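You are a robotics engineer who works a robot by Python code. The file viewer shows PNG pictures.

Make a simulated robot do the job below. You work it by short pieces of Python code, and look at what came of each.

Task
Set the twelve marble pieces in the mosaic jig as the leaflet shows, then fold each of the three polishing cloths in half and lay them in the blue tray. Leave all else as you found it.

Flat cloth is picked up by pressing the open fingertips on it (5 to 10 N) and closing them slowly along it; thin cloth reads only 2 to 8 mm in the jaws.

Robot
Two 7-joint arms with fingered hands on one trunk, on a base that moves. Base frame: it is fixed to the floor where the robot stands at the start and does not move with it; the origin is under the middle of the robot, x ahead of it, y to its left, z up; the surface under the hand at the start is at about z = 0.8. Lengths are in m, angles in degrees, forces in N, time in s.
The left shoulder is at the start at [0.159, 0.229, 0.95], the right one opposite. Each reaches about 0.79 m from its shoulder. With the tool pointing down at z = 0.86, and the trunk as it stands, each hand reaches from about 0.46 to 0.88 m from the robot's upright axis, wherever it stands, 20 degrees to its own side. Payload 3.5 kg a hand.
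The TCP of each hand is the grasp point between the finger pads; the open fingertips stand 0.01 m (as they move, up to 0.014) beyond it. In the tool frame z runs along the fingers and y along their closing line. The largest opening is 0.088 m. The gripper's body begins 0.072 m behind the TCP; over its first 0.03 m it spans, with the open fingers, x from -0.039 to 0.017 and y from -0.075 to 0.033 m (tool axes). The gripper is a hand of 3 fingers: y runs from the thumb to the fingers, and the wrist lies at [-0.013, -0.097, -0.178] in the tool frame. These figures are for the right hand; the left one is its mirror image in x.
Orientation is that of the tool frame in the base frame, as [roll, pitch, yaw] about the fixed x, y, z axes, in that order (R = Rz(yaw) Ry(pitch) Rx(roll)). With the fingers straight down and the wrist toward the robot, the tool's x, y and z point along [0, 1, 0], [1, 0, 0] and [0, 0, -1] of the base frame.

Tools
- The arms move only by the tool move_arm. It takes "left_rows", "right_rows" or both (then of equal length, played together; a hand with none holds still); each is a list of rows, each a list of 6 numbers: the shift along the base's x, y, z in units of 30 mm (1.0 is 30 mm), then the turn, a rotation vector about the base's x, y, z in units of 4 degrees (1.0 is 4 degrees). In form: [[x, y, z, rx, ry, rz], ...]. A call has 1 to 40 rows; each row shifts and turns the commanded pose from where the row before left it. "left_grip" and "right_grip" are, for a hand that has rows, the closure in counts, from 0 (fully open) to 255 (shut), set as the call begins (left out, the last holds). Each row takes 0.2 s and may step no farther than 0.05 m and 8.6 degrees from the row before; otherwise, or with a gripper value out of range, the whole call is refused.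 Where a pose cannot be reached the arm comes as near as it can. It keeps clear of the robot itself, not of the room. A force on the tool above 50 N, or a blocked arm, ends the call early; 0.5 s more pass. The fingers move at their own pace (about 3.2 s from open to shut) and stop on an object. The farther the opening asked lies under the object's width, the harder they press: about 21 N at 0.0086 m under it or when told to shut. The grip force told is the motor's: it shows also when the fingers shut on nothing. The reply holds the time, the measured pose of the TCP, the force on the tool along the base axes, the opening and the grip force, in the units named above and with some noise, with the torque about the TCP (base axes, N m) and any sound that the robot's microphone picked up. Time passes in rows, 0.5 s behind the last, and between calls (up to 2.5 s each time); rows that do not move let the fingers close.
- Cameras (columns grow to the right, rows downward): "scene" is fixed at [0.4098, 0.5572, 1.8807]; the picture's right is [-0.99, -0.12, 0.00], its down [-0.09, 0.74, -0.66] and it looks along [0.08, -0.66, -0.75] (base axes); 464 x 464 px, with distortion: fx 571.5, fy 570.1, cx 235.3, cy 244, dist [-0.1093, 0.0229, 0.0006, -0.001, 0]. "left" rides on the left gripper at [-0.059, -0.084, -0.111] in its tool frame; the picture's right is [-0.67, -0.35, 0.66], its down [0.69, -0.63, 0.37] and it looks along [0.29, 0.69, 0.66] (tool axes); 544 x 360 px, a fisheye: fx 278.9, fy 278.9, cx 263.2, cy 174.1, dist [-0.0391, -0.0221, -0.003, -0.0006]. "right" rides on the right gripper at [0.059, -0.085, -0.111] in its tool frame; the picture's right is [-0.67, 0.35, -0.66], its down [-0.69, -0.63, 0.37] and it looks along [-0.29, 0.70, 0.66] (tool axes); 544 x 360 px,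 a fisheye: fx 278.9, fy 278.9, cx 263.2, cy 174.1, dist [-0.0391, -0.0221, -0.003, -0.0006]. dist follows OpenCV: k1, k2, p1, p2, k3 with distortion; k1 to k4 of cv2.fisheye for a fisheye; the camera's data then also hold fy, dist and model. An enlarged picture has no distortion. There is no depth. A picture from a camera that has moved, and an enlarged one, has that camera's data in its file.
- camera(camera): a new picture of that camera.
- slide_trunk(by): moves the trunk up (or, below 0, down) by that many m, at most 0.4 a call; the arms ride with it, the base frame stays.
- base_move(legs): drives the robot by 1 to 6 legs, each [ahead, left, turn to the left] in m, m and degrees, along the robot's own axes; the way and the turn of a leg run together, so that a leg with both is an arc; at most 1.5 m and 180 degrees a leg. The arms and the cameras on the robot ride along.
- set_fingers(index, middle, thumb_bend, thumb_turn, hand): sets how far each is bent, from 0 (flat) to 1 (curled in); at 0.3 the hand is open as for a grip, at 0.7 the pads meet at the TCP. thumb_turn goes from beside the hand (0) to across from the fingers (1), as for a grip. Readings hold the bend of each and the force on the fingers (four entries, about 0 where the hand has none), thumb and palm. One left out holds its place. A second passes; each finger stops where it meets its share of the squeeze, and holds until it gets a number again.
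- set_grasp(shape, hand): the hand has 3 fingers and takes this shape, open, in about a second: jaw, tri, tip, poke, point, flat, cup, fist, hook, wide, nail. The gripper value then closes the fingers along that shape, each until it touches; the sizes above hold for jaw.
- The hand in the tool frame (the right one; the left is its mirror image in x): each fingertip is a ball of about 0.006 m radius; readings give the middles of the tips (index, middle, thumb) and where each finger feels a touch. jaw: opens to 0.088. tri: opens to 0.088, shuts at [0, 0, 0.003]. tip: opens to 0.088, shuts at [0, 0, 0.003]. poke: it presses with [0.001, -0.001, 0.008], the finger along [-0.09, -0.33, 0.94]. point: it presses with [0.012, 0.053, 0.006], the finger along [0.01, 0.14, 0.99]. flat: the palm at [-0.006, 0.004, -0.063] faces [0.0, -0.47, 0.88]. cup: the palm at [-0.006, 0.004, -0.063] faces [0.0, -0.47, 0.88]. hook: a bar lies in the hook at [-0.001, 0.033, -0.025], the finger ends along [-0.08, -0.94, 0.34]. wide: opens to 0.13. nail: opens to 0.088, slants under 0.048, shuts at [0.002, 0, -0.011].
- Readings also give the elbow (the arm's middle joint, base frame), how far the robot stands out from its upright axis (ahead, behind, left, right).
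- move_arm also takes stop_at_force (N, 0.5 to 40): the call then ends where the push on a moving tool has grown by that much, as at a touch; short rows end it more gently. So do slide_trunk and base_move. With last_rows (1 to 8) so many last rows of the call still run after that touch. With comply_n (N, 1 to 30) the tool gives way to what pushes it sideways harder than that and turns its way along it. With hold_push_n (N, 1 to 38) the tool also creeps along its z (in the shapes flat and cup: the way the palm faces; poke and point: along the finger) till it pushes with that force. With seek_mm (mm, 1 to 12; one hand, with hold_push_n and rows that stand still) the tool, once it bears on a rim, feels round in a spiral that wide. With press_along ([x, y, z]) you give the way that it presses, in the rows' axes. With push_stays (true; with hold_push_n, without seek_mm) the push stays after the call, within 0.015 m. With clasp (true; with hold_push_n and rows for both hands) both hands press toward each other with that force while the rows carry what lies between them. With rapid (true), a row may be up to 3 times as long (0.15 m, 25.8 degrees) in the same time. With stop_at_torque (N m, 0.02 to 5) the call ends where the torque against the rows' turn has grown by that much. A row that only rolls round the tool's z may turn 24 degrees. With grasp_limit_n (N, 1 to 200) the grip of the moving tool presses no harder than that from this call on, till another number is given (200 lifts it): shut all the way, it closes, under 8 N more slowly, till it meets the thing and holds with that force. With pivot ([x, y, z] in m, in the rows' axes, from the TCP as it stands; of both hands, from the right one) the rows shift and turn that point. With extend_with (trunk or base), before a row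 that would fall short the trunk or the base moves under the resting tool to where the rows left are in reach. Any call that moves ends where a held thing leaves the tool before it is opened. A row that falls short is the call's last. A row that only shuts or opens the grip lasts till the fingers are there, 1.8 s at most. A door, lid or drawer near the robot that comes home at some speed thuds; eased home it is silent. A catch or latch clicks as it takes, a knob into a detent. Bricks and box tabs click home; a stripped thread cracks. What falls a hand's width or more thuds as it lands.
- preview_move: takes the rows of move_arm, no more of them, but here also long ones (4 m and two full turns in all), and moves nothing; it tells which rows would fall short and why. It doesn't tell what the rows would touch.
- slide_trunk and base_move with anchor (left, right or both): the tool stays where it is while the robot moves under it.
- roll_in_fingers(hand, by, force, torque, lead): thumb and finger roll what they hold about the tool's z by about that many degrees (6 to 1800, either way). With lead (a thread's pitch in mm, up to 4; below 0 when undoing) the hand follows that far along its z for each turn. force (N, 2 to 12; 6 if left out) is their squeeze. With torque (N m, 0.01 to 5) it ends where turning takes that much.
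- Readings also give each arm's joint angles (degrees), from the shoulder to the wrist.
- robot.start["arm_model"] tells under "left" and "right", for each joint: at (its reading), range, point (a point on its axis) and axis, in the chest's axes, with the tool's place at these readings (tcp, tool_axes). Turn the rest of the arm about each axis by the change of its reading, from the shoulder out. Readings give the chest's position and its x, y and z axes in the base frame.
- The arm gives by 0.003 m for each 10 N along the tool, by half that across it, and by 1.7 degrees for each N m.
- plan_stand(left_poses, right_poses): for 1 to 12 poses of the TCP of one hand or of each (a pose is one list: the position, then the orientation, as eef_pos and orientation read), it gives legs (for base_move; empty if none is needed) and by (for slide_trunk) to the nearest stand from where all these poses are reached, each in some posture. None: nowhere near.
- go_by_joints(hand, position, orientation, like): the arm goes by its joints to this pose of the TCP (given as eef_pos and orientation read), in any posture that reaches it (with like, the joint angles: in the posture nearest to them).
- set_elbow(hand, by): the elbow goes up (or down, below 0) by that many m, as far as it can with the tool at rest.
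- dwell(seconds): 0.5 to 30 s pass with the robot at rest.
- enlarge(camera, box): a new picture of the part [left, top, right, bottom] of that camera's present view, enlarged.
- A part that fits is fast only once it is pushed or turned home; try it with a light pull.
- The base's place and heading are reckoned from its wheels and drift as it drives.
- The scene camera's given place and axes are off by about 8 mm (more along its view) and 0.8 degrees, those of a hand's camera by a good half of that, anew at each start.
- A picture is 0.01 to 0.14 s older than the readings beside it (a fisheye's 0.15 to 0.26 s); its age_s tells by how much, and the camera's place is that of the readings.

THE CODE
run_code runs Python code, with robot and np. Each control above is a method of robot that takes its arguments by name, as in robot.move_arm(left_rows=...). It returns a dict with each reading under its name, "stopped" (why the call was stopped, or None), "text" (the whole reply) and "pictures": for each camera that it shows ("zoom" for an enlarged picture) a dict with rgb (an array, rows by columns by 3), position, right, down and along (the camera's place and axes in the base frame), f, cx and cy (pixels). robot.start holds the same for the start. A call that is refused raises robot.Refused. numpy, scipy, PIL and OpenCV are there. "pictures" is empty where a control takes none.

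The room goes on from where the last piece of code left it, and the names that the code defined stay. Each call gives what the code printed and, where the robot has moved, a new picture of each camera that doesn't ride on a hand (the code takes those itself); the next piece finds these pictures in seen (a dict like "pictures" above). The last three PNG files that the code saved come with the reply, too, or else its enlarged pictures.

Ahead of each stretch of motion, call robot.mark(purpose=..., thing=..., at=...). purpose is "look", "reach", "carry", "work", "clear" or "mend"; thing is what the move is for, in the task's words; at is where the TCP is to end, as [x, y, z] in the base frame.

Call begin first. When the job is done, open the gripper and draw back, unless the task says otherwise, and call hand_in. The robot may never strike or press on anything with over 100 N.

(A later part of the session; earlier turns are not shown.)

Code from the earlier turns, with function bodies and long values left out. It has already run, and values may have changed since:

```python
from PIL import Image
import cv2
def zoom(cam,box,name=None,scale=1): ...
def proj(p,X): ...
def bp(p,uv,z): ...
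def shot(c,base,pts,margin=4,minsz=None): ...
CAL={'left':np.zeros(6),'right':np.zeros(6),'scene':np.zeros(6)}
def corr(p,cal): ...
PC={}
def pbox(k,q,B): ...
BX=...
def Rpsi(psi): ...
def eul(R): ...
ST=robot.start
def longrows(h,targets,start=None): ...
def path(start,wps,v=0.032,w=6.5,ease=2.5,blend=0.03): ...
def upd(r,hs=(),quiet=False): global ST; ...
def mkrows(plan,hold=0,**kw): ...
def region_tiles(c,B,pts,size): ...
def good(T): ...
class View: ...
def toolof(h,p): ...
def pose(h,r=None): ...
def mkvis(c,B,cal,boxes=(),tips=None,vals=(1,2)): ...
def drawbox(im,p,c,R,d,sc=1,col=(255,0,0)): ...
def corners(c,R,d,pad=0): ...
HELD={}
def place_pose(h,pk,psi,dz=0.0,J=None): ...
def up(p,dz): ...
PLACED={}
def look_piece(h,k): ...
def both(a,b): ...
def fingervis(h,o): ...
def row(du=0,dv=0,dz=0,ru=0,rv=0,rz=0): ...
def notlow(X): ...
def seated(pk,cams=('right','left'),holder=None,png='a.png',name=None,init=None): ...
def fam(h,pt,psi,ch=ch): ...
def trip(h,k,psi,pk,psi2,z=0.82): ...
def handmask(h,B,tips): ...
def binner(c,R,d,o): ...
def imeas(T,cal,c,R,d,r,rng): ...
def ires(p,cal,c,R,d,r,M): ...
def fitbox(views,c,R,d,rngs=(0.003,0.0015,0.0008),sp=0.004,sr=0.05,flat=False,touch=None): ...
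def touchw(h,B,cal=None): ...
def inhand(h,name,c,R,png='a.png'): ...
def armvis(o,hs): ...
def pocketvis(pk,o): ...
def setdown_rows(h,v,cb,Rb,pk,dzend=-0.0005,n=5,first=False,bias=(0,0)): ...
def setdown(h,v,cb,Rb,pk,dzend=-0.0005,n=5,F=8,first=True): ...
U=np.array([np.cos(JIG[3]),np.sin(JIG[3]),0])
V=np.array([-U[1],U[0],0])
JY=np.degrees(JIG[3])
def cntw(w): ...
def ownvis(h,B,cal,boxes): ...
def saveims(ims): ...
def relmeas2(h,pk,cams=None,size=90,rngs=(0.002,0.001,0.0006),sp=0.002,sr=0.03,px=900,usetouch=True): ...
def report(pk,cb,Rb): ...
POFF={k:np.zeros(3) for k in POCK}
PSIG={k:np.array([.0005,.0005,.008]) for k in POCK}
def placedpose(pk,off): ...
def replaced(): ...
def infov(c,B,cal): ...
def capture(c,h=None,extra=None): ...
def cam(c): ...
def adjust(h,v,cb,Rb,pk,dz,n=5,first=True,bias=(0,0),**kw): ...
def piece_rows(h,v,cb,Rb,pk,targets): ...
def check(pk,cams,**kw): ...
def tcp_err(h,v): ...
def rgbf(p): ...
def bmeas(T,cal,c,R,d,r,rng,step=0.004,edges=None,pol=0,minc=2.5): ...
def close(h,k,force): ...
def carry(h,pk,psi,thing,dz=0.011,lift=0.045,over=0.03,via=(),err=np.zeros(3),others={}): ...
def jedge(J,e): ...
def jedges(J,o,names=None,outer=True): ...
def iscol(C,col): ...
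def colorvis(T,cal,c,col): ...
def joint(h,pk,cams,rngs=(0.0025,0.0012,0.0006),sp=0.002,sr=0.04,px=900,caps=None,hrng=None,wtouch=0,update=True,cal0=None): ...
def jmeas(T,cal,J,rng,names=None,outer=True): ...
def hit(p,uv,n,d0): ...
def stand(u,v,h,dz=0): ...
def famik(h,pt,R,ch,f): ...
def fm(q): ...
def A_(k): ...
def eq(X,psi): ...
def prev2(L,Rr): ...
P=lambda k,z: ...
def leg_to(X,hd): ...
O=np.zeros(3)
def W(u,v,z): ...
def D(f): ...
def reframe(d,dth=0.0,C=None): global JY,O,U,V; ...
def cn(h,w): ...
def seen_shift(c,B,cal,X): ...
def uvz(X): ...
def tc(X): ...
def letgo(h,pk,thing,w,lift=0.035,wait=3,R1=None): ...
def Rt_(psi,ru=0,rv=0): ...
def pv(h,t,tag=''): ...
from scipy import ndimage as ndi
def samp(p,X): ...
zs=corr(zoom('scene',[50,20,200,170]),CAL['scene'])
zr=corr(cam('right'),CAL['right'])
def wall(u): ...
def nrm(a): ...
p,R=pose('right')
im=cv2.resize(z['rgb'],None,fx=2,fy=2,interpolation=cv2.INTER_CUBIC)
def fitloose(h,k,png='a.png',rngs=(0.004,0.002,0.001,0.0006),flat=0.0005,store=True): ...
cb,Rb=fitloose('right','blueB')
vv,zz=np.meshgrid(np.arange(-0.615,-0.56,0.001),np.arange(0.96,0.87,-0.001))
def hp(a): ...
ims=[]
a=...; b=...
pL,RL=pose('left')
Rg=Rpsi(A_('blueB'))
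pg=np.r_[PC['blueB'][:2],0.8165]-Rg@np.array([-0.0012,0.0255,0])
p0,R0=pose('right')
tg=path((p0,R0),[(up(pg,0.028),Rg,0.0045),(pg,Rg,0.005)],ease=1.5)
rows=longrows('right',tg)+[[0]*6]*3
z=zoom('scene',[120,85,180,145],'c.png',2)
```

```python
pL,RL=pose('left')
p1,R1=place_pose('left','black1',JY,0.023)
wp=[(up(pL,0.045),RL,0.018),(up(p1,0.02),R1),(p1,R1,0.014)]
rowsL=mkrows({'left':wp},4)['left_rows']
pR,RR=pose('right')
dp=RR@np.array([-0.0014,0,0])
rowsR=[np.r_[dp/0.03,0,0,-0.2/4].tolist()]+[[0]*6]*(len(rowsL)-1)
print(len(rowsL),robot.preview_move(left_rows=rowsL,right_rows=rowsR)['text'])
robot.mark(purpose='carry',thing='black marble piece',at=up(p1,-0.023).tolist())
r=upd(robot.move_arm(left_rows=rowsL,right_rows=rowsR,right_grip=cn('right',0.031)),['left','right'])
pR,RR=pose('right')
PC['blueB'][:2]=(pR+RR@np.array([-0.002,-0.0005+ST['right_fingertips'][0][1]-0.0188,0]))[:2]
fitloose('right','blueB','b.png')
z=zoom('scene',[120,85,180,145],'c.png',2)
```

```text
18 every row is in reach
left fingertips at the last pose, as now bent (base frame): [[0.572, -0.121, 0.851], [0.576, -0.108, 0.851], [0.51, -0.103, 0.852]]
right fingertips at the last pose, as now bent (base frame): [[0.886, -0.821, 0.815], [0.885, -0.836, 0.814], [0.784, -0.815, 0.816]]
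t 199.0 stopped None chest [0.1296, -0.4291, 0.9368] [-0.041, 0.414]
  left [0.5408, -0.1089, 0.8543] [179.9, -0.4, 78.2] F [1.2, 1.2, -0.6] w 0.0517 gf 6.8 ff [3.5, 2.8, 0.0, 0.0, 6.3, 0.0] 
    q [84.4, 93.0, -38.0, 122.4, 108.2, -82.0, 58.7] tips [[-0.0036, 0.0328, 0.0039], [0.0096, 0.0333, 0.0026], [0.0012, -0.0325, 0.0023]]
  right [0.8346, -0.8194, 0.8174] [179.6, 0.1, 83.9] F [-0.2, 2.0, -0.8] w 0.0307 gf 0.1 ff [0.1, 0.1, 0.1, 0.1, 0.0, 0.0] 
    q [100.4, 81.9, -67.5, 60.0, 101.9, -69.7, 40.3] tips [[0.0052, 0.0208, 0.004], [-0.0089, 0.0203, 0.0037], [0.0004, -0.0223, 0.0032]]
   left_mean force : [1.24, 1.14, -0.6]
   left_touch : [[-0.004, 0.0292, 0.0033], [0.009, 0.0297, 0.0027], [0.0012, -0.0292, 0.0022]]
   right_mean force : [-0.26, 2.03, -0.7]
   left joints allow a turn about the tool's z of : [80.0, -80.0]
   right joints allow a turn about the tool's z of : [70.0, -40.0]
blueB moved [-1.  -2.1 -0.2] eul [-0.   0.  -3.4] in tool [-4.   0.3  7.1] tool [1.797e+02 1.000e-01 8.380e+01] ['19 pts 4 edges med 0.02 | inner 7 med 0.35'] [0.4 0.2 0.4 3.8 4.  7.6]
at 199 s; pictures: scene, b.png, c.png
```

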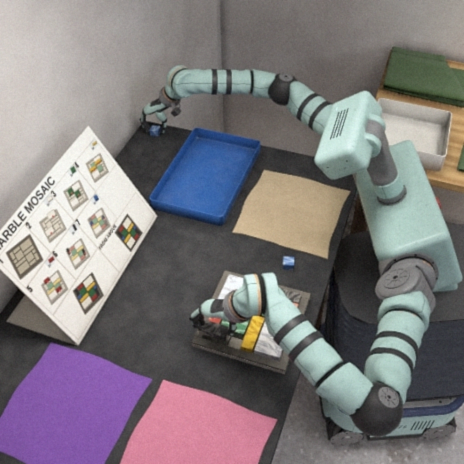

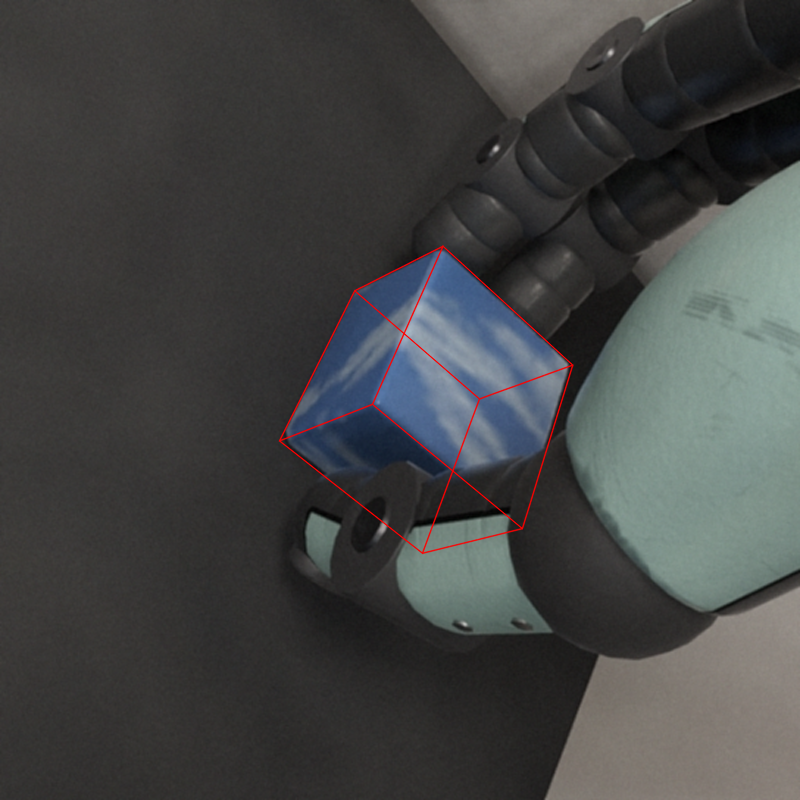

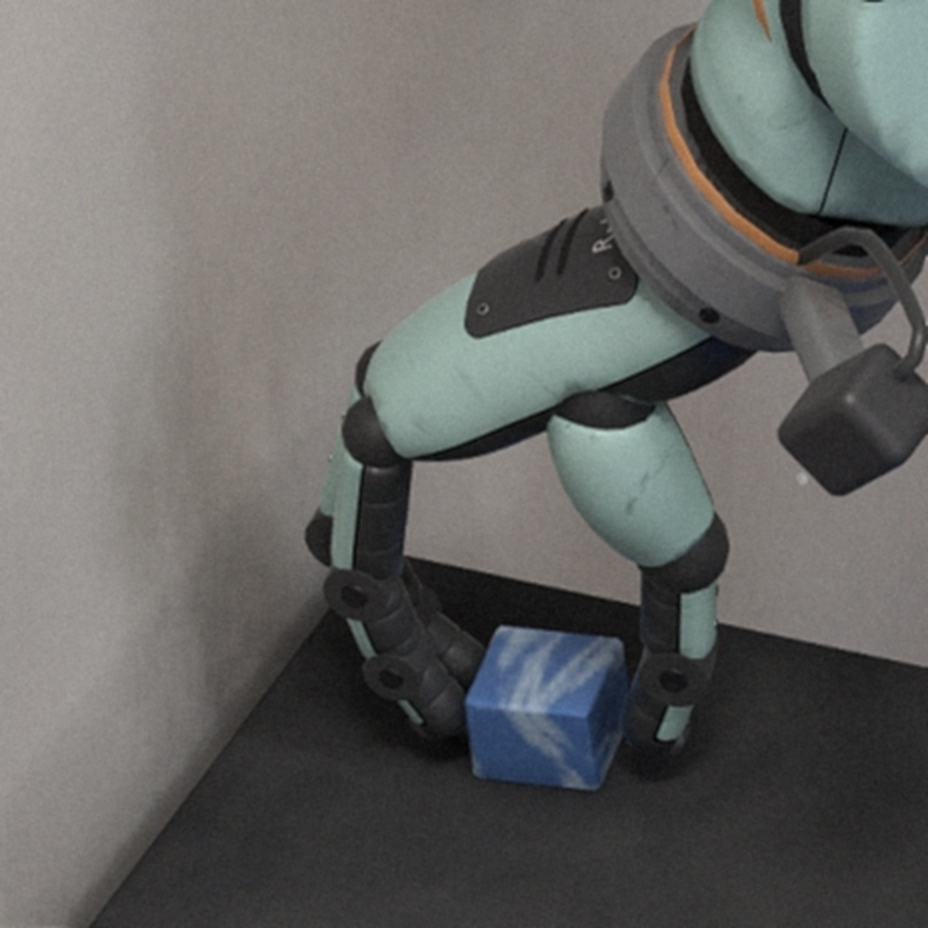

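```python
v,cb,Rb=joint('left','black1',['left','scene'],rngs=(0.004,0.002,0.001,0.0006),sp=0.0008,sr=0.02)
```

```text
left dcal [ 0.6  0.3 -0.1  3.3  0.5  2.4] sd [0.13 0.16 0.09] jig 37/0.02 placed 122/0.05 held 31/0.07 (4 edges) inner 13/0.20
scene dcal [-0.2 -1.9 -0.4  1.3 -0.2 -0.7] sd [0.7  0.79 0.3 ] jig 60/0.05 placed 35/0.06 held 38/0.05 (5 edges) inner 13/0.30
placed {'white2': (0.49, 0.2, 0.14), 'white1': (0.35, 0.34, -0.4), 'green1': (0.31, -0.59, 0.32), 'green2': (-0.08, -0.09, -0.25), 'yellow1': (-0.29, -0.61, -0.08), 'yellow2': (0.36, 0.39, -0.11), 'red2': (-0.78, -0.35, -0.12), 'red1': (-0.16, 0.65, 0.12), 'black2': (-0.12, 0.54, 0.01)}
centre off mm [-1.97  1.29 22.25] foot [-1.92  1.4  22.25] turn about u,v,z [ 0.63 -0.24 -0.39]
sd [0.07 0.07 0.13 4.51 8.33 7.53]
in hand [ 1.62 -0.04  9.29] [-179.71    0.21   91.05]
at 199 s; pictures: a.png, b.png
```

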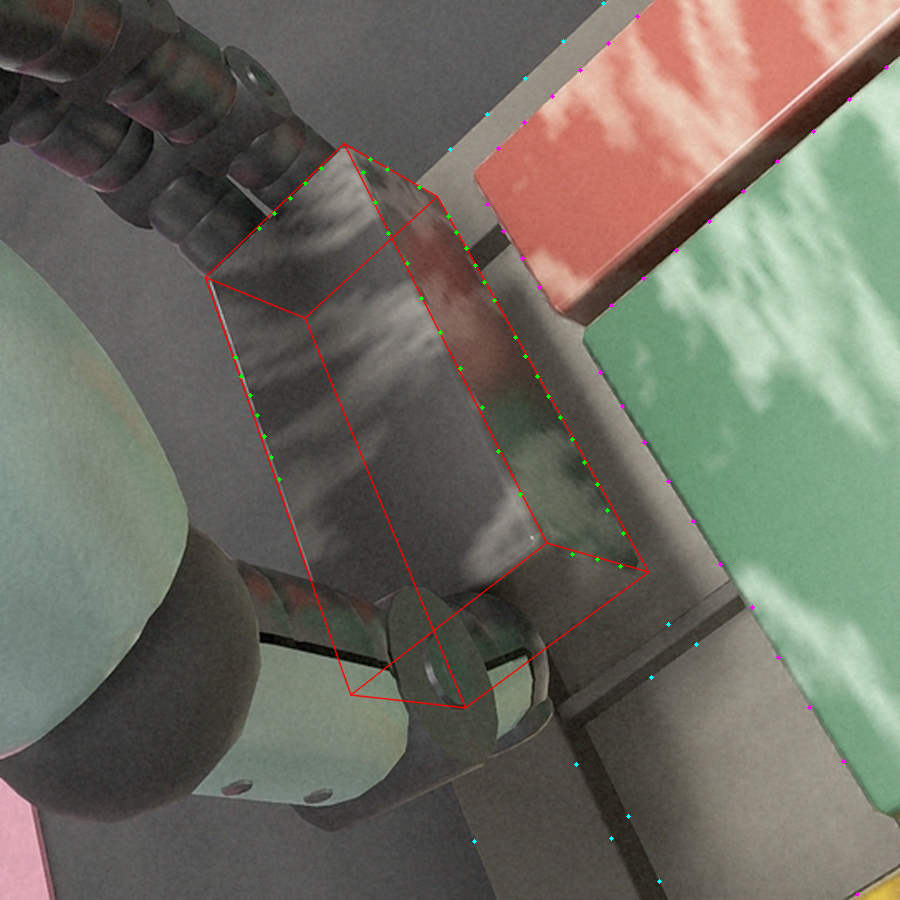

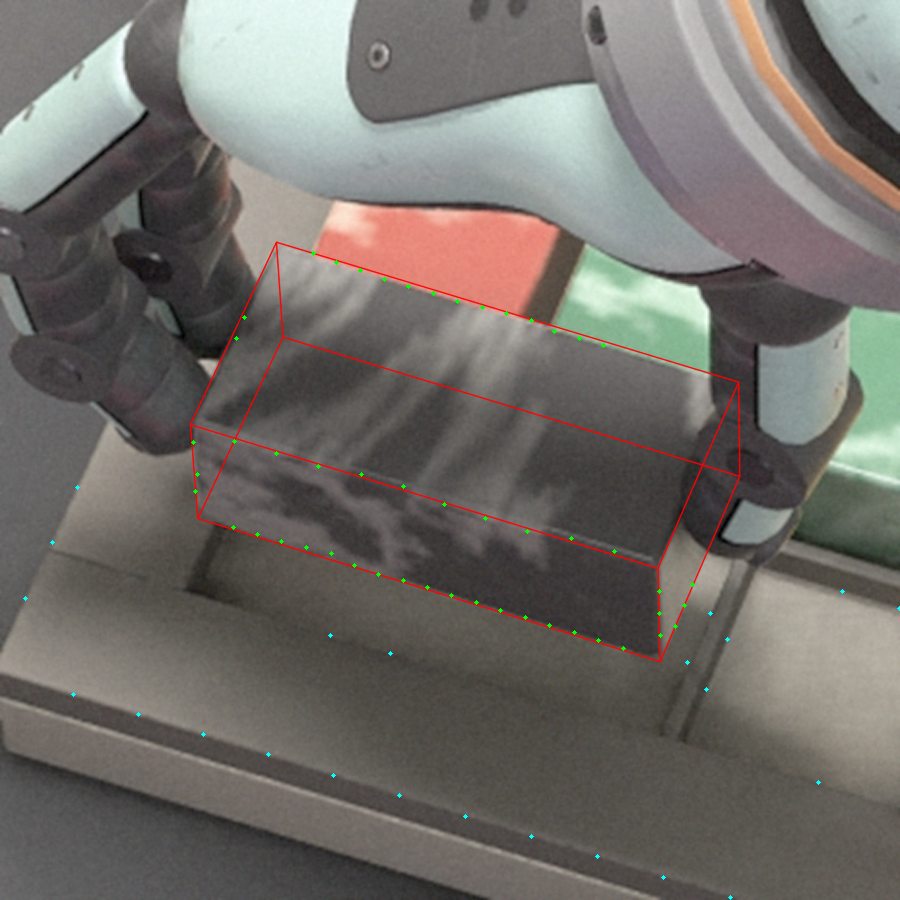

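```python
rowsL=piece_rows('left',v,cb,Rb,'black1',[(0,0,20.5,0,0,0,2),(0,0,7.5,0,0,0,4)])+[[0]*6]*4
pR,RR=pose('right')
dp=RR@np.array([-0.0018,0.0006,0])+[0,0,0.0026]
rowsR=[np.r_[dp/0.03/2,0,0,0].tolist()]*2+[[0]*6]*(len(rowsL)-2)
r=upd(robot.move_arm(left_rows=rowsL,right_rows=rowsR),['left','right'])
fitloose('right','blueB','c.png')
v,cb,Rb=joint('left','black1',['left','scene'],sp=0.0007,sr=0.02,cal0=dict(v.cals))
```

```text
step mm [ 2.01 -1.19 -1.73] turn [-0.63  0.25  0.39]
step mm [ 1.0e-02  0.0e+00 -1.3e+01] turn [0. 0. 0.]
t 201.1 stopped None chest [0.1297, -0.4291, 0.9368] [-0.041, 0.414]
  left [0.5431, -0.1106, 0.8392] [-179.8, 0.2, 78.7] F [0.2, 0.8, -0.9] w 0.0517 gf 6.9 ff [4.1, 2.5, 0.1, 0.0, 6.5, 0.1] 
    q [82.6, 92.1, -38.7, 122.7, 105.7, -80.5, 59.4] tips [[-0.0048, 0.0334, 0.0031], [0.0091, 0.0332, 0.0038], [-0.0011, -0.0322, 0.0017]]
  right [0.8349, -0.8214, 0.8196] [179.7, 0.1, 83.9] F [0.8, 1.1, -0.2] w 0.0307 gf 0.0 ff [0.0, 0.0, 0.0, 0.0, 0.1, 0.0] 
    q [100.6, 81.8, -67.3, 59.5, 102.2, -70.0, 39.9] tips [[0.0052, 0.0208, 0.004], [-0.0089, 0.0203, 0.0037], [0.0004, -0.0223, 0.0032]]
   left_mean force : [0.26, 0.82, -0.95]
   left_touch : [[-0.0043, 0.0288, 0.0031], [0.0089, 0.0288, 0.0044], [-0.0013, -0.0281, 0.0018]]
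   right_mean force : [0.65, 1.18, -0.37]
   left joints allow a turn about the tool's z of : [80.0, -80.0]
   right joints allow a turn about the tool's z of : [70.0, -40.0]
blueB moved [ 0.3 -0.2 -0.5] eul [-0.   0.  -3.6] in tool [-2.1  0.1  9.6] tool [1.797e+02 1.000e-01 8.380e+01] ['21 pts 5 edges med 0.02 | inner 7 med 0.33'] [0.3 0.2 0.3 3.8 4.  7. ]
left dcal [ 0.6  0.3 -0.4  2.7  1.5  2.3] sd [0.13 0.17 0.09] jig 34/0.02 placed 109/0.05 held 19/0.10 (4 edges) inner 11/0.21
scene dcal [-0.4 -1.5  0.   1.  -0.4 -0.6] sd [0.75 0.78 0.28] jig 59/0.04 placed 39/0.06 held 34/0.05 (5 edges) inner 14/0.33
placed {'white2': (0.51, 0.21, 0.11), 'white1': (0.31, 0.32, -0.41), 'green1': (0.3, -0.62, 0.33), 'green2': (-0.1, -0.1, -0.24), 'yellow1': (-0.28, -0.63, -0.09), 'yellow2': (0.36, 0.4, -0.07), 'red2': (-0.78, -0.35, -0.12), 'red1': (-0.21, 0.62, 0.13), 'black2': (-0.15, 0.63, -0.03)}
centre off mm [ 0.59 -1.12  6.91] foot [ 0.6  -1.23  6.91] turn about u,v,z [-0.6  -0.03  1.76]
sd [0.13 0.07 0.14 5.7  9.93 9.89]
in hand [ 0.57 -0.02  9.73] [179.65   0.32  89.38]
at 201 s; pictures: scene, c.png, a.png, b.png
```

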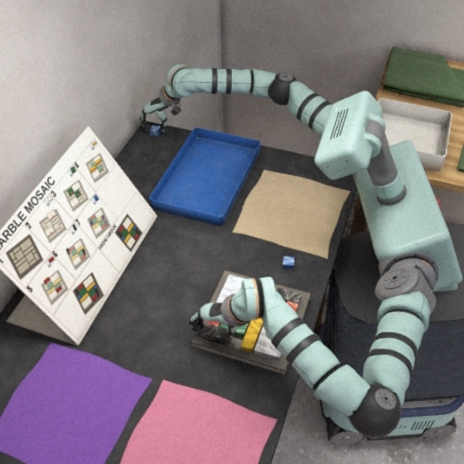

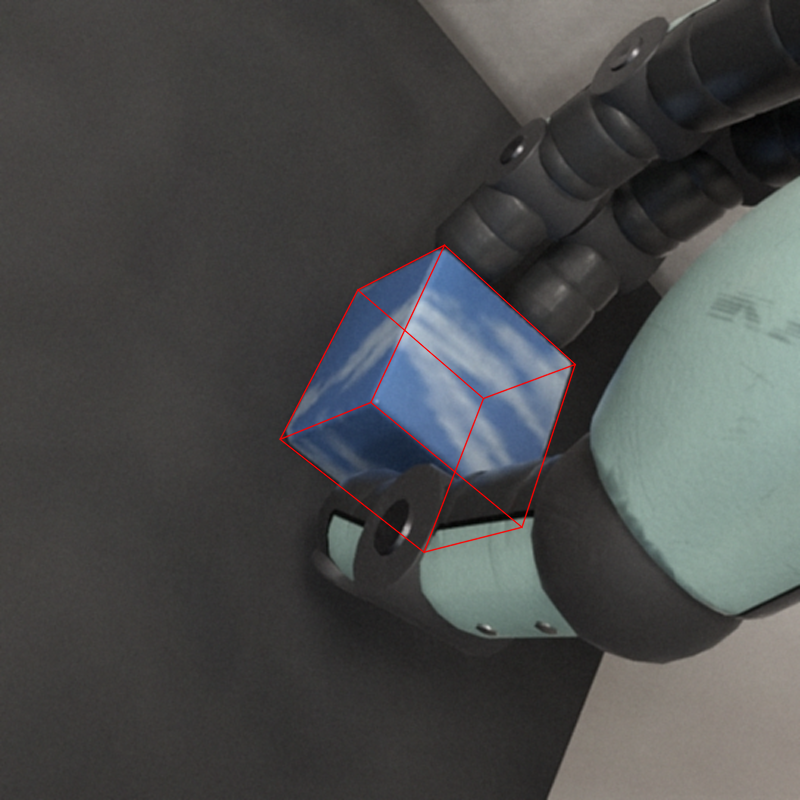

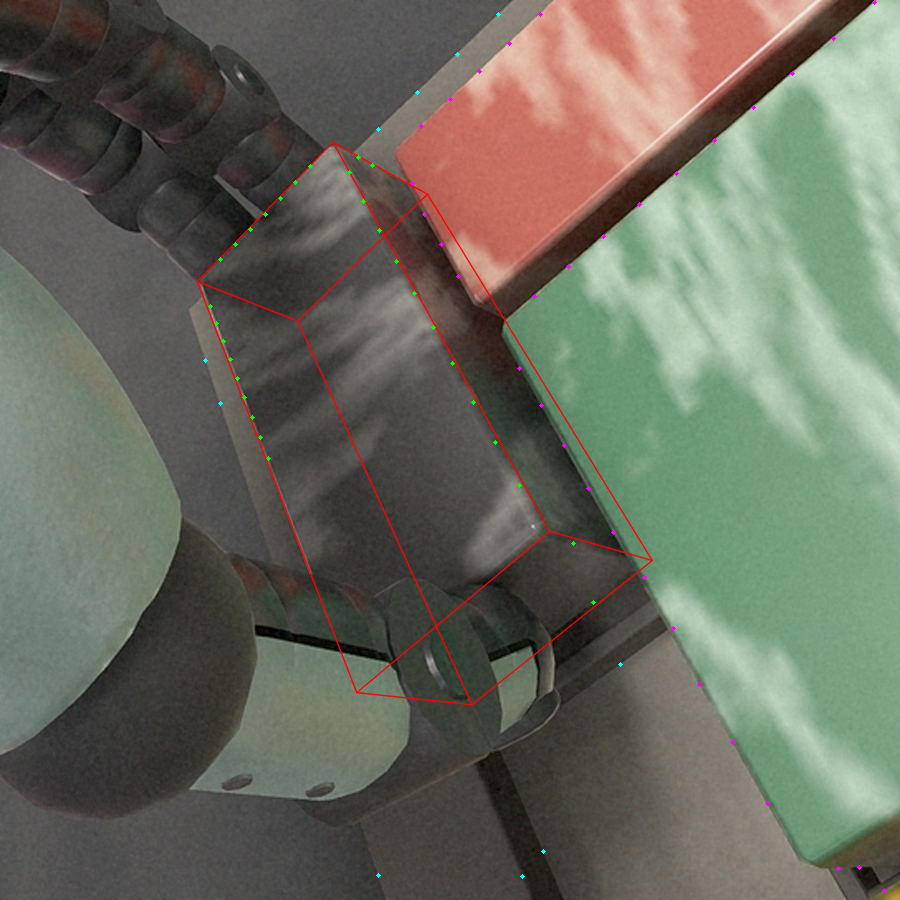

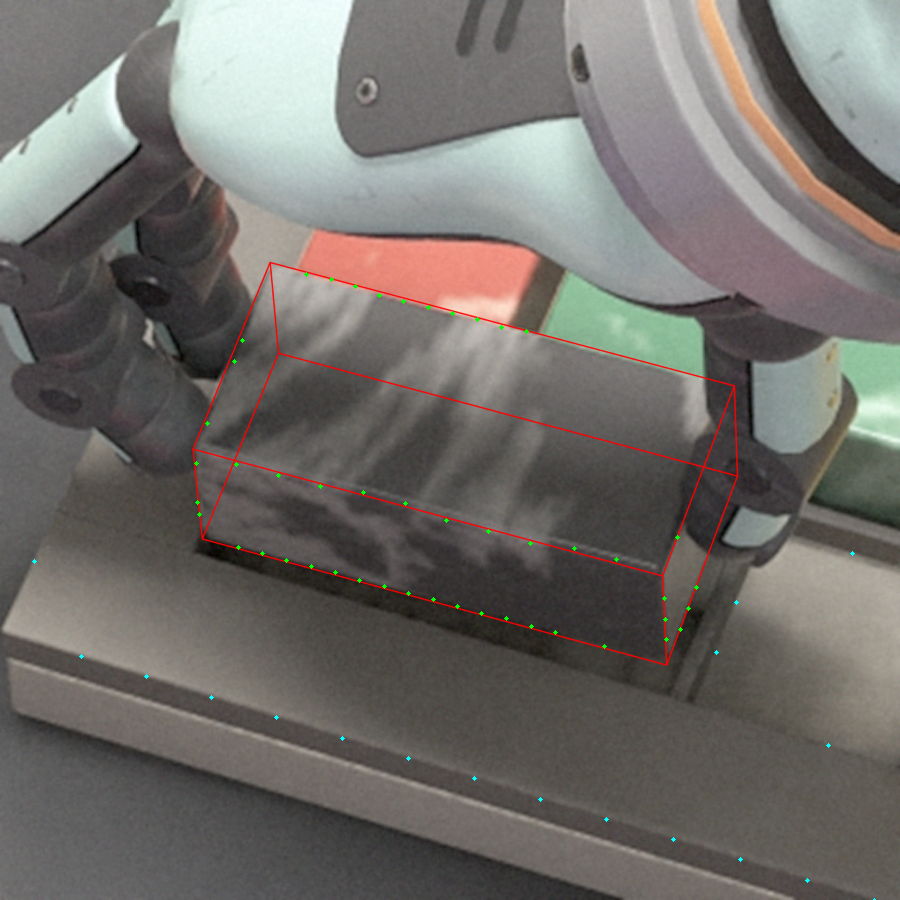

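```python
rowsL=piece_rows('left',v,cb,Rb,'black1',[(0,0,6.6,-0.3,0,0,2)])+[[0]*6]*4
r=upd(robot.move_arm(left_rows=rowsL,right_rows=[[0]*6]*len(rowsL),right_grip=255,grasp_limit_n=7),['left','right'])
inhand('right','blueB',*pbox('blueB',PC['blueB'],BX)[:2],png='c.png')
v,cb,Rb=joint('left','black1',['left','scene'],sp=0.0007,sr=0.02,cal0=dict(v.cals))
```

```text
step mm [-0.6   1.12 -0.31] turn [ 0.3   0.02 -1.76]
t 202.4 stopped None chest [0.1297, -0.4291, 0.9368] [-0.041, 0.414]
  left [0.5423, -0.1098, 0.8398] [-179.7, 0.2, 76.9] F [-0.4, 1.3, -1.3] w 0.0531 gf 6.9 ff [3.7, 2.6, 0.0, 0.1, 6.3, 0.1] 
    q [82.1, 92.5, -38.2, 122.2, 106.9, -79.5, 56.3] tips [[-0.0048, 0.0334, 0.0031], [0.0091, 0.0332, 0.0038], [0.0, -0.0315, 0.0037]]
  right [0.8348, -0.8214, 0.8194] [179.7, 0.1, 83.9] F [0.7, 1.2, -0.3] w 0.0225 gf 6.9 ff [4.2, 2.5, 0.0, 0.1, 6.8, 0.0] 
    q [100.6, 81.8, -67.3, 59.5, 102.2, -70.0, 39.9] tips [[0.0046, 0.016, 0.0036], [-0.0084, 0.0165, 0.0037], [-0.0005, -0.019, 0.0024]]
   left_mean force : [-0.46, 1.3, -1.27]
   left_touch : [[-0.0039, 0.028, 0.0031], [0.0088, 0.0289, 0.0036], [-0.0003, -0.0278, 0.0034]]
   right_mean force : [0.72, 1.19, -0.28]
   right_touch : [[0.0057, 0.0121, 0.0033], [-0.0101, 0.0123, 0.0031], [0.0006, -0.0156, 0.0021]]
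   left joints allow a turn about the tool's z of : [80.0, -80.0]
   right joints allow a turn about the tool's z of : [70.0, -40.0]
in hand [-2.4 -2.   9.8] world eul [-0.09  0.02 -5.1 ] c [ 0.8324 -0.8245  0.8094] ['20 pts 4 edges med 0.04 | inner 7 med 0.50', 'touch [0.8 0.7 0.2]'] sd [0.3 0.2 0.3 3.8 4.  7.9]
left dcal [ 0.7  0.2 -0.3  2.8  1.6  2.5] sd [0.12 0.17 0.09] jig 36/0.02 placed 114/0.04 held 20/0.08 (4 edges) inner 13/0.17
scene dcal [-0.3 -1.4  0.   1.  -0.3 -0.6] sd [0.78 0.79 0.27] jig 59/0.05 placed 40/0.09 held 33/0.04 (5 edges) inner 14/0.30
placed {'white2': (0.52, 0.22, 0.1), 'white1': (0.29, 0.32, -0.41), 'green1': (0.3, -0.64, 0.34), 'green2': (-0.12, -0.12, -0.24), 'yellow1': (-0.29, -0.63, -0.11), 'yellow2': (0.35, 0.41, -0.04), 'red2': (-0.78, -0.35, -0.12), 'red1': (-0.24, 0.61, 0.13), 'black2': (-0.15, 0.64, -0.04)}
centre off mm [-0.38 -0.11  7.05] foot [-0.24 -0.22  7.05] turn about u,v,z [-0.66 -0.8  -0.84]
sd [0.13 0.08 0.15 5.58 9.5  9.32]
in hand [ 0.99  0.   10.12] [179.58   1.21  90.14]
at 202 s; pictures: scene, c.png, a.png, b.png
```

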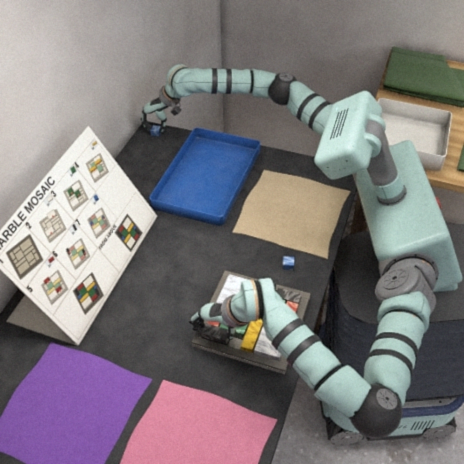

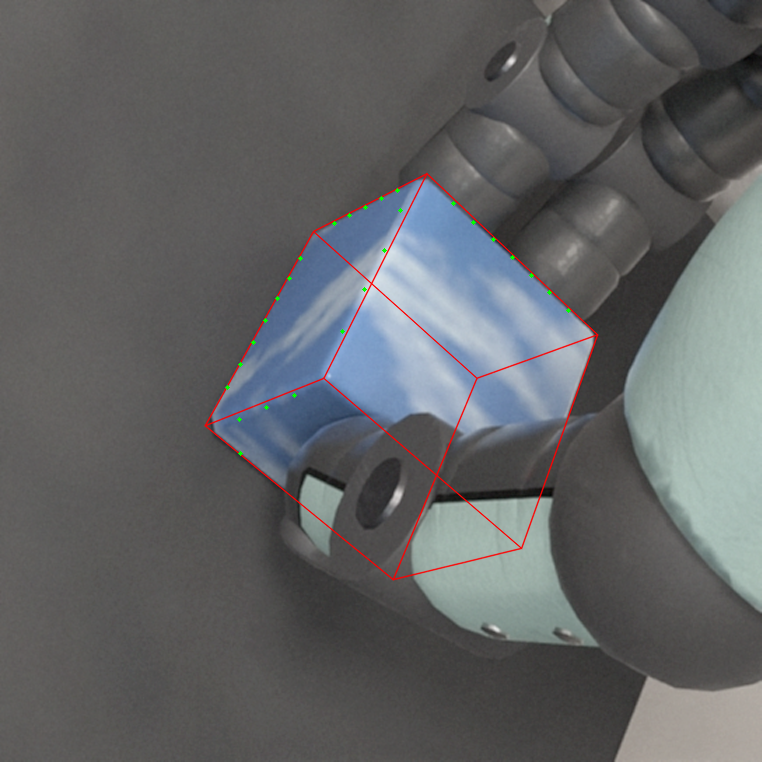

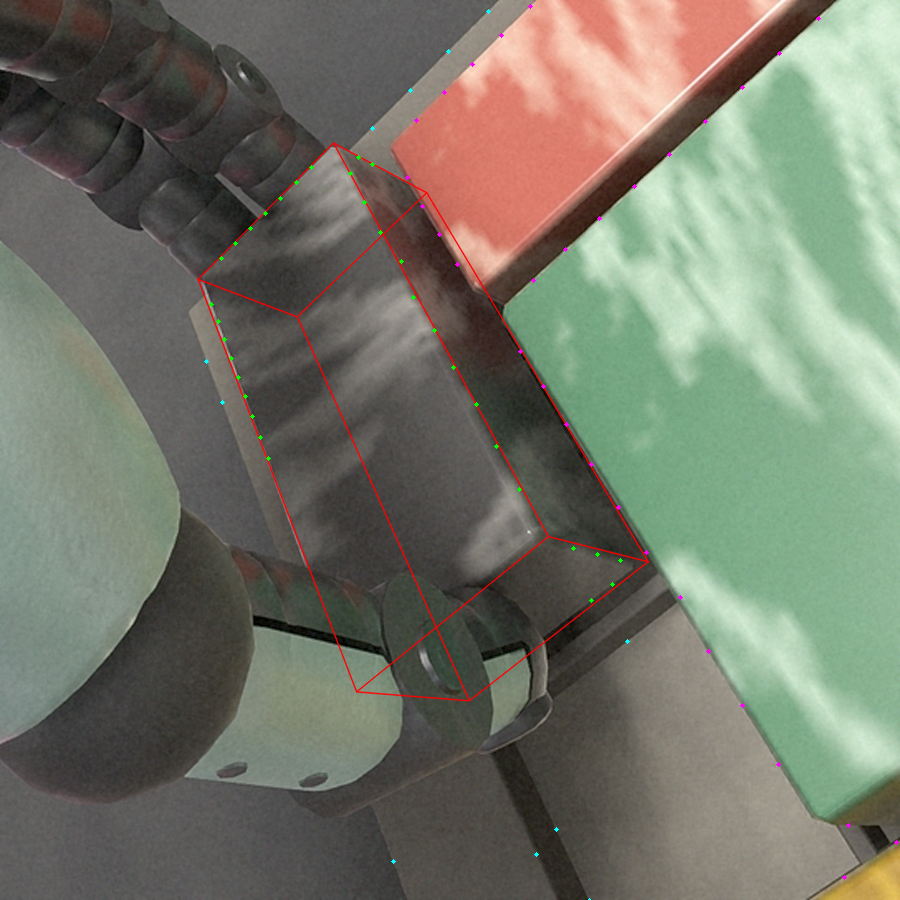

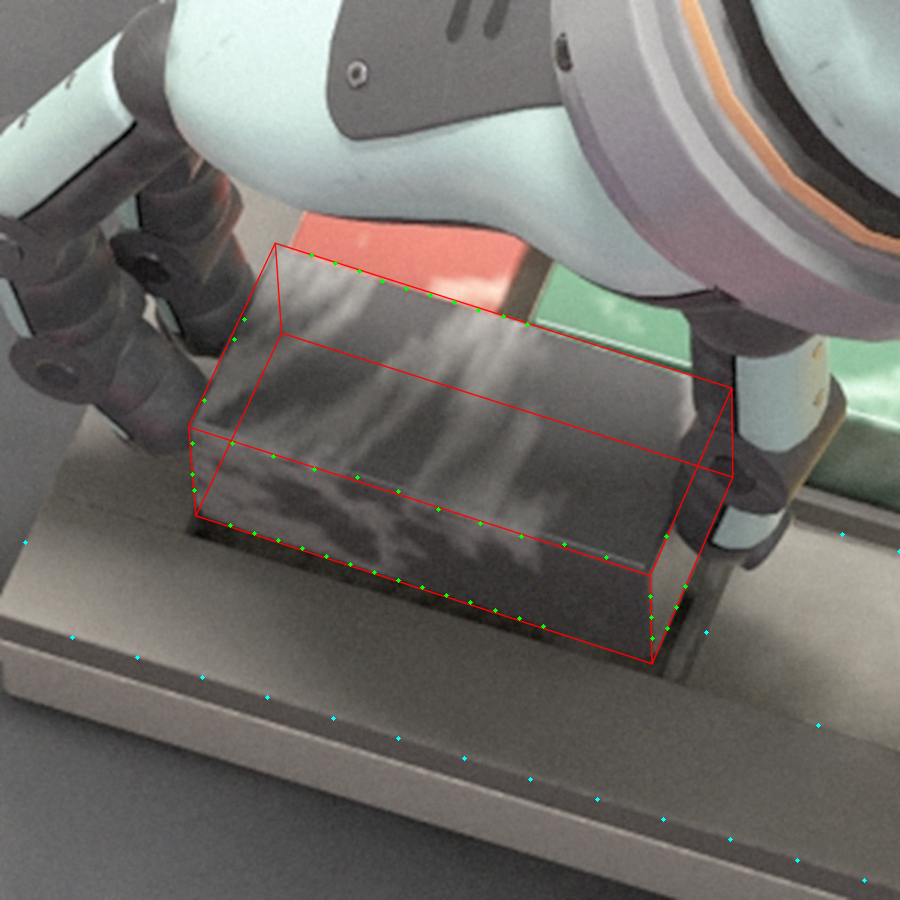

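```python
rows=piece_rows('left',v,cb,Rb,'black1',[(0,0,6.3,-0.4,-0.4,-0.1,1),(0,0,0.0,-0.4,-0.4,-0.1,4)])
r=upd(robot.move_arm(left_rows=rows+[[0]*6]*3,stop_at_force=7),['left'])
v,cb,Rb=joint('left','black1',['left','scene'],sp=0.001,sr=0.03,cal0=dict(v.cals))
```

```text
step mm [ 0.4   0.13 -0.76] turn [0.26 0.4  0.74]
step mm [ 0.  -0.  -6.3] turn [0. 0. 0.]
t 204.2 stopped None chest [0.1296, -0.4292, 0.9368] [-0.041, 0.414]
  left [0.5431, -0.1092, 0.8321] [-179.4, -0.1, 77.7] F [-0.8, 0.7, -0.3] w 0.0521 gf 6.6 ff [4.0, 2.6, 0.0, 0.0, 6.5, 0.0] 
    q [81.5, 92.0, -38.8, 122.6, 105.1, -79.5, 57.6] tips [[-0.0048, 0.0334, 0.0031], [0.0091, 0.0332, 0.0038], [-0.0003, -0.032, 0.0023]]
   left_mean force : [-0.64, 0.64, -0.67]
   left_touch : [[-0.0055, 0.0279, 0.0031], [0.0083, 0.0292, 0.0047], [0.0, -0.028, 0.0027]]
   right_mean force : [0.68, 1.18, -0.37]
   right_touch : [[0.005, 0.0121, 0.0028], [-0.0094, 0.0123, 0.003], [0.0005, -0.0151, 0.0017]]
   left joints allow a turn about the tool's z of : [80.0, -80.0]
left dcal [ 0.8  0.1 -0.3  3.5  1.9  2.8] sd [0.11 0.15 0.09] jig 26/0.03 placed 115/0.05 held 17/0.05 (2 edges) inner 11/0.14
scene dcal [-0.  -1.2  0.   0.8 -0.1 -0.4] sd [0.75 0.76 0.26] jig 61/0.04 placed 41/0.05 held 15/0.03 (3 edges) inner 12/0.33
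placed {'white2': (0.5, 0.22, 0.11), 'white1': (0.31, 0.33, -0.43), 'green1': (0.28, -0.65, 0.35), 'green2': (-0.14, -0.14, -0.24), 'yellow1': (-0.27, -0.64, -0.17), 'yellow2': (0.38, 0.44, 0.02), 'red2': (-0.78, -0.35, -0.12), 'red1': (-0.27, 0.63, 0.12), 'black2': (-0.15, 0.66, -0.05)}
centre off mm [-0.23  0.49 -0.17] foot [-0.32  0.4  -0.17] turn about u,v,z [-0.51  0.51 -0.17]
sd [ 0.11  0.1   0.16  7.92 12.54 12.98]
in hand [ 0.73 -0.42  9.7 ] [1.7938e+02 1.1000e-01 9.0350e+01]
at 204 s; pictures: scene, a.png, b.png
```

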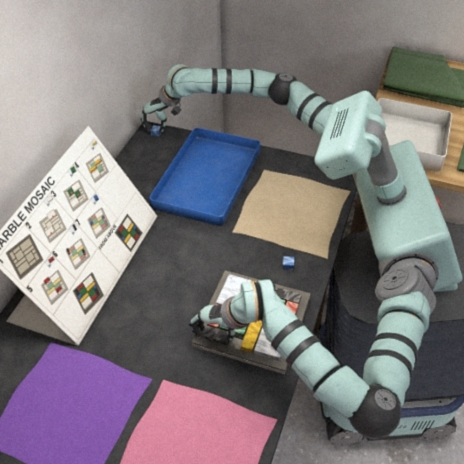

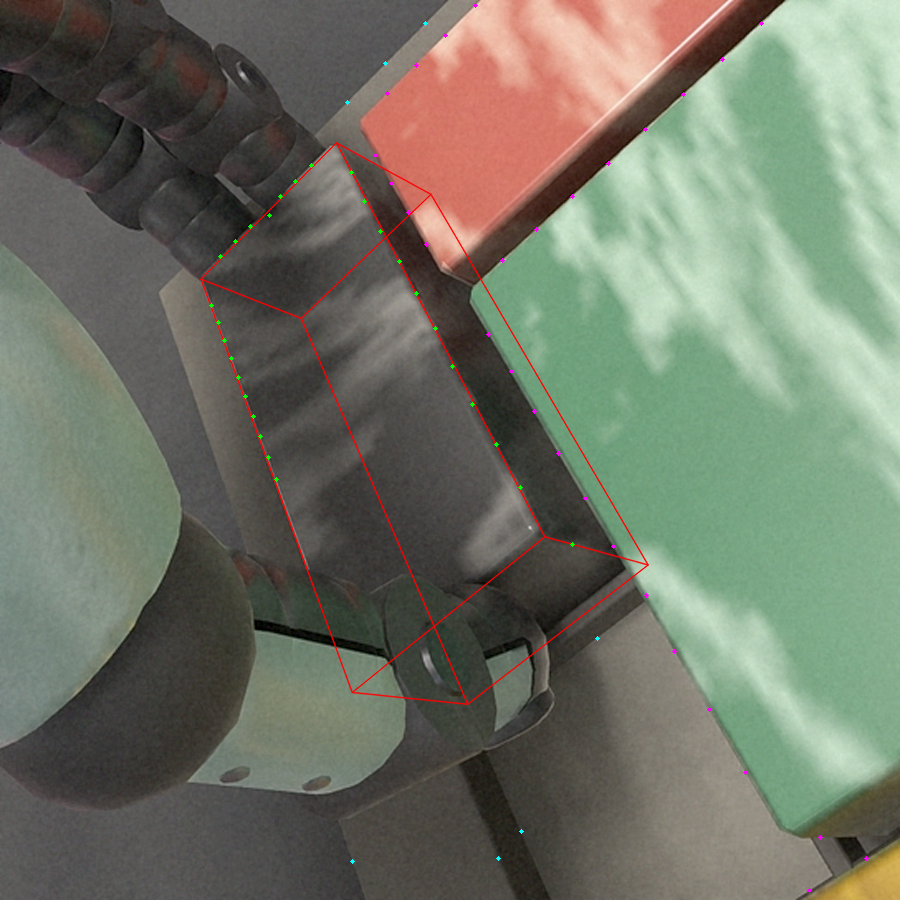

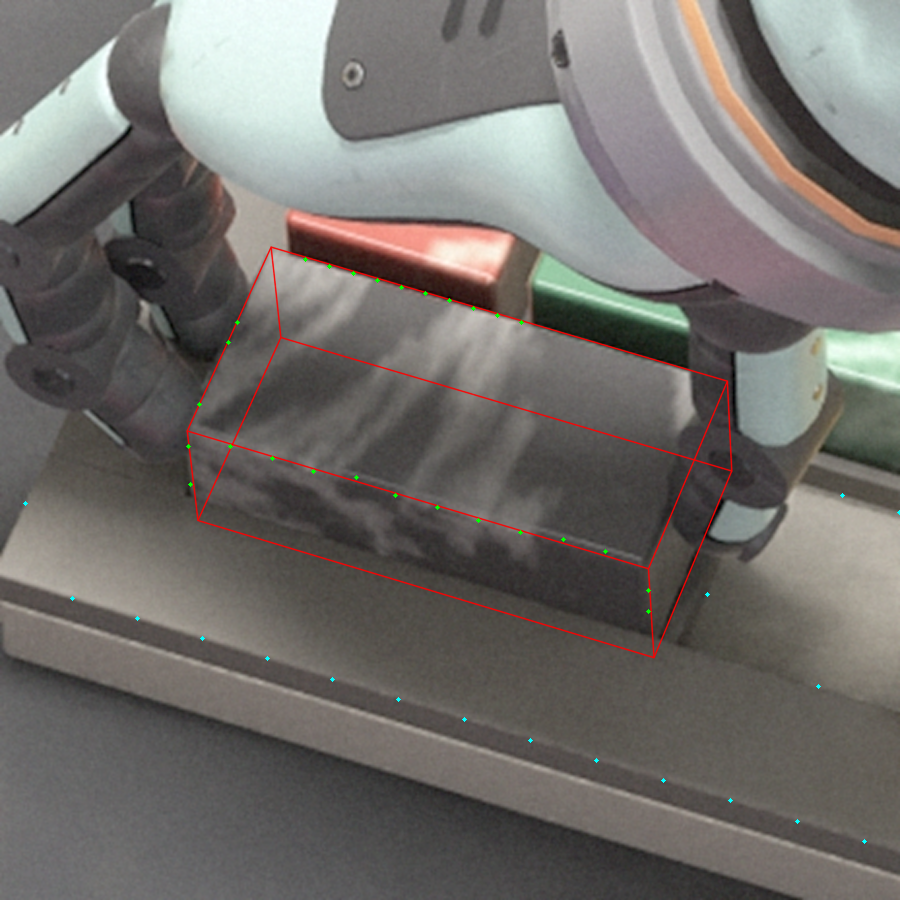

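```python
pL,RL=pose('left'); pR,RR=pose('right')
PARK=(W(0.57,0.17,0.92),Rpsi(JY-45))
rowsL=[[0]*6]*3+longrows('left',path((pL,RL),[(up(pL,0.045),RL,0.02),PARK]))
p1,R1=place_pose('right','blue2',JY+90,0.023)
wp=[(up(pR,0.078)-0.01*U,RR,0.02),(W(0.80,-0.46,0.905),Rpsi(JY+40)),(up(p1,0.03),R1),(p1,R1,0.014)]
rowsR=longrows('right',path((pR,RR),wp))+[[0]*6]*4
rowsL+=[[0]*6]*(len(rowsR)-len(rowsL))
print(len(rowsR),robot.preview_move(left_rows=rowsL,right_rows=rowsR)['text'])
for i in range(0,len(rowsL),4):
    print(i,tc(pL+0.03*np.sum(np.array(rowsL)[:i+1,:3],0)).round(3),tc(pR+0.03*np.sum(np.array(rowsR)[:i+1,:3],0)).round(3))
```

```text
35 every row is in reach
left fingertips at the last pose, as now bent (base frame): [[0.605, 0.004, 0.916], [0.617, 0.012, 0.915], [0.574, 0.062, 0.917]]
right fingertips at the last pose, as now bent (base frame): [[0.434, -0.221, 0.853], [0.448, -0.224, 0.853], [0.431, -0.256, 0.854]]
0 [0.553 0.018 0.832] [ 0.989 -0.616  0.823]
4 [0.553 0.018 0.847] [ 0.977 -0.613  0.889]
8 [0.559 0.07  0.892] [ 0.891 -0.539  0.901]
12 [0.568 0.153 0.915] [ 0.796 -0.456  0.904]
16 [0.57 0.17 0.92] [ 0.708 -0.366  0.899]
20 [0.57 0.17 0.92] [ 0.619 -0.276  0.894]
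24 [0.57 0.17 0.92] [ 0.531 -0.187  0.889]
28 [0.57 0.17 0.92] [ 0.475 -0.129  0.866]
32 [0.57 0.17 0.92] [ 0.475 -0.129  0.855]
at 204 s; pictures: scene
```

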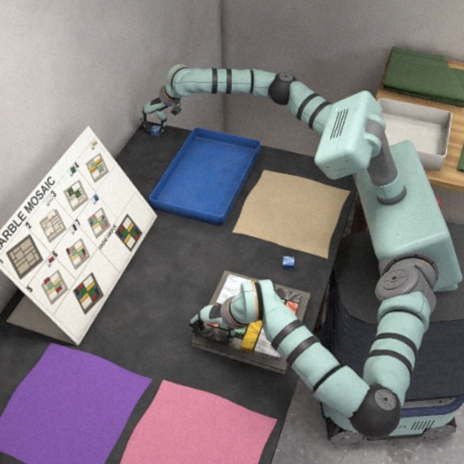

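```python
robot.mark(purpose='carry',thing='blue marble piece',at=up(p1,-0.015).tolist())
r=upd(robot.move_arm(left_rows=rowsL,right_rows=rowsR,left_grip=cn('left',0.066)),['left','right'])
HELD.pop('left'); PC.pop('blackA'); PLACED['black1']=None; POFF['black1']=np.array([-0.0002,0.0004,-0.002]); PSIG['black1']=np.array([0.0003,0.0003,0.005]); replaced()
print('off',(pose('right')[0]-p1)*1000)
v,cb,Rb=joint('right','blue2',['right','left','scene'],rngs=(0.004,0.002,0.001,0.0006),sp=0.0008,sr=0.02)
```

```text
t 212.0 stopped None chest [0.1299, -0.4274, 0.936] [-0.041, 0.414]
  left [0.5919, 0.0344, 0.9194] [180.0, 0.1, 32.8] F [0.5, 1.5, -0.7] w 0.0664 gf 0.0 ff [0.0, 0.1, 0.0, 0.1, 0.1, 0.0] 
    q [96.2, 78.8, -34.3, 62.9, 152.7, -120.8, -9.6] tips [[-0.0047, 0.0395, 0.0029], [0.0083, 0.0392, 0.0052], [0.0001, -0.0408, 0.0034]]
  right [0.435, -0.2379, 0.8558] [179.8, -0.3, 166.5] F [1.3, -0.8, -0.8] w 0.021 gf 7.3 ff [4.5, 2.8, 0.1, 0.0, 7.4, 0.0] 
    q [124.8, 34.6, -67.8, 111.9, 101.9, -77.5, 65.7] tips [[0.0046, 0.016, 0.0036], [-0.0092, 0.0162, 0.0037], [0.0007, -0.0193, 0.0027]]
   left_mean force : [0.31, 1.72, -0.65]
   right_mean force : [1.04, -0.75, -0.38]
   right_touch : [[0.0054, 0.0116, 0.0031], [-0.0085, 0.012, 0.004], [0.001, -0.0148, 0.0019]]
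   left joints allow a turn about the tool's z of : [10.0, -150.0]
   right joints allow a turn about the tool's z of : [70.0, -90.0]
off [ 0.65996727 -0.7182168   0.41474349]
right dcal [ 1.  -3.4  1.2 -1.9  1.9  2.1] sd [0.16 0.08 0.05] jig 58/0.02 placed 119/0.09 held 19/0.16 (4 edges) inner 7/0.23
left dcal [ 2.5  0.6 -2.   1.2  2.5  2.1] sd [0.16 0.12 0.15] jig 53/0.02 placed 176/0.07 held 6/0.05 (1 edges) inner -
scene dcal [-0.9 -0.3 -0.2  0.2 -0.7  0.1] sd [0.68 0.69 0.2 ] jig 65/0.01 placed 197/0.05 held 12/0.10 (2 edges) inner 3/0.15
placed {'white2': (0.48, 0.19, 0.15), 'white1': (0.37, 0.31, -0.45), 'green1': (0.32, -0.53, 0.33), 'green2': (-0.1, -0.14, -0.26), 'yellow1': (-0.46, -0.66, -0.14), 'yellow2': (0.29, 0.44, -0.02), 'red2': (-0.7, -0.43, -0.11), 'red1': (-0.13, 0.69, 0.06), 'black2': (-0.1, 0.59, -0.07), 'black1': (0.09, 0.73, -0.05)}
centre off mm [-1.15  3.09 23.8 ] foot [-1.17  3.   23.81] turn about u,v,z [-0.53  0.11 -1.01]
sd [ 0.1   0.1   0.13 15.11 13.74  9.48]
in hand [-2.07 -1.81 10.46] [179.7   -0.65  89.86]
at 212 s; pictures: scene, a.png, b.png, c.png
```

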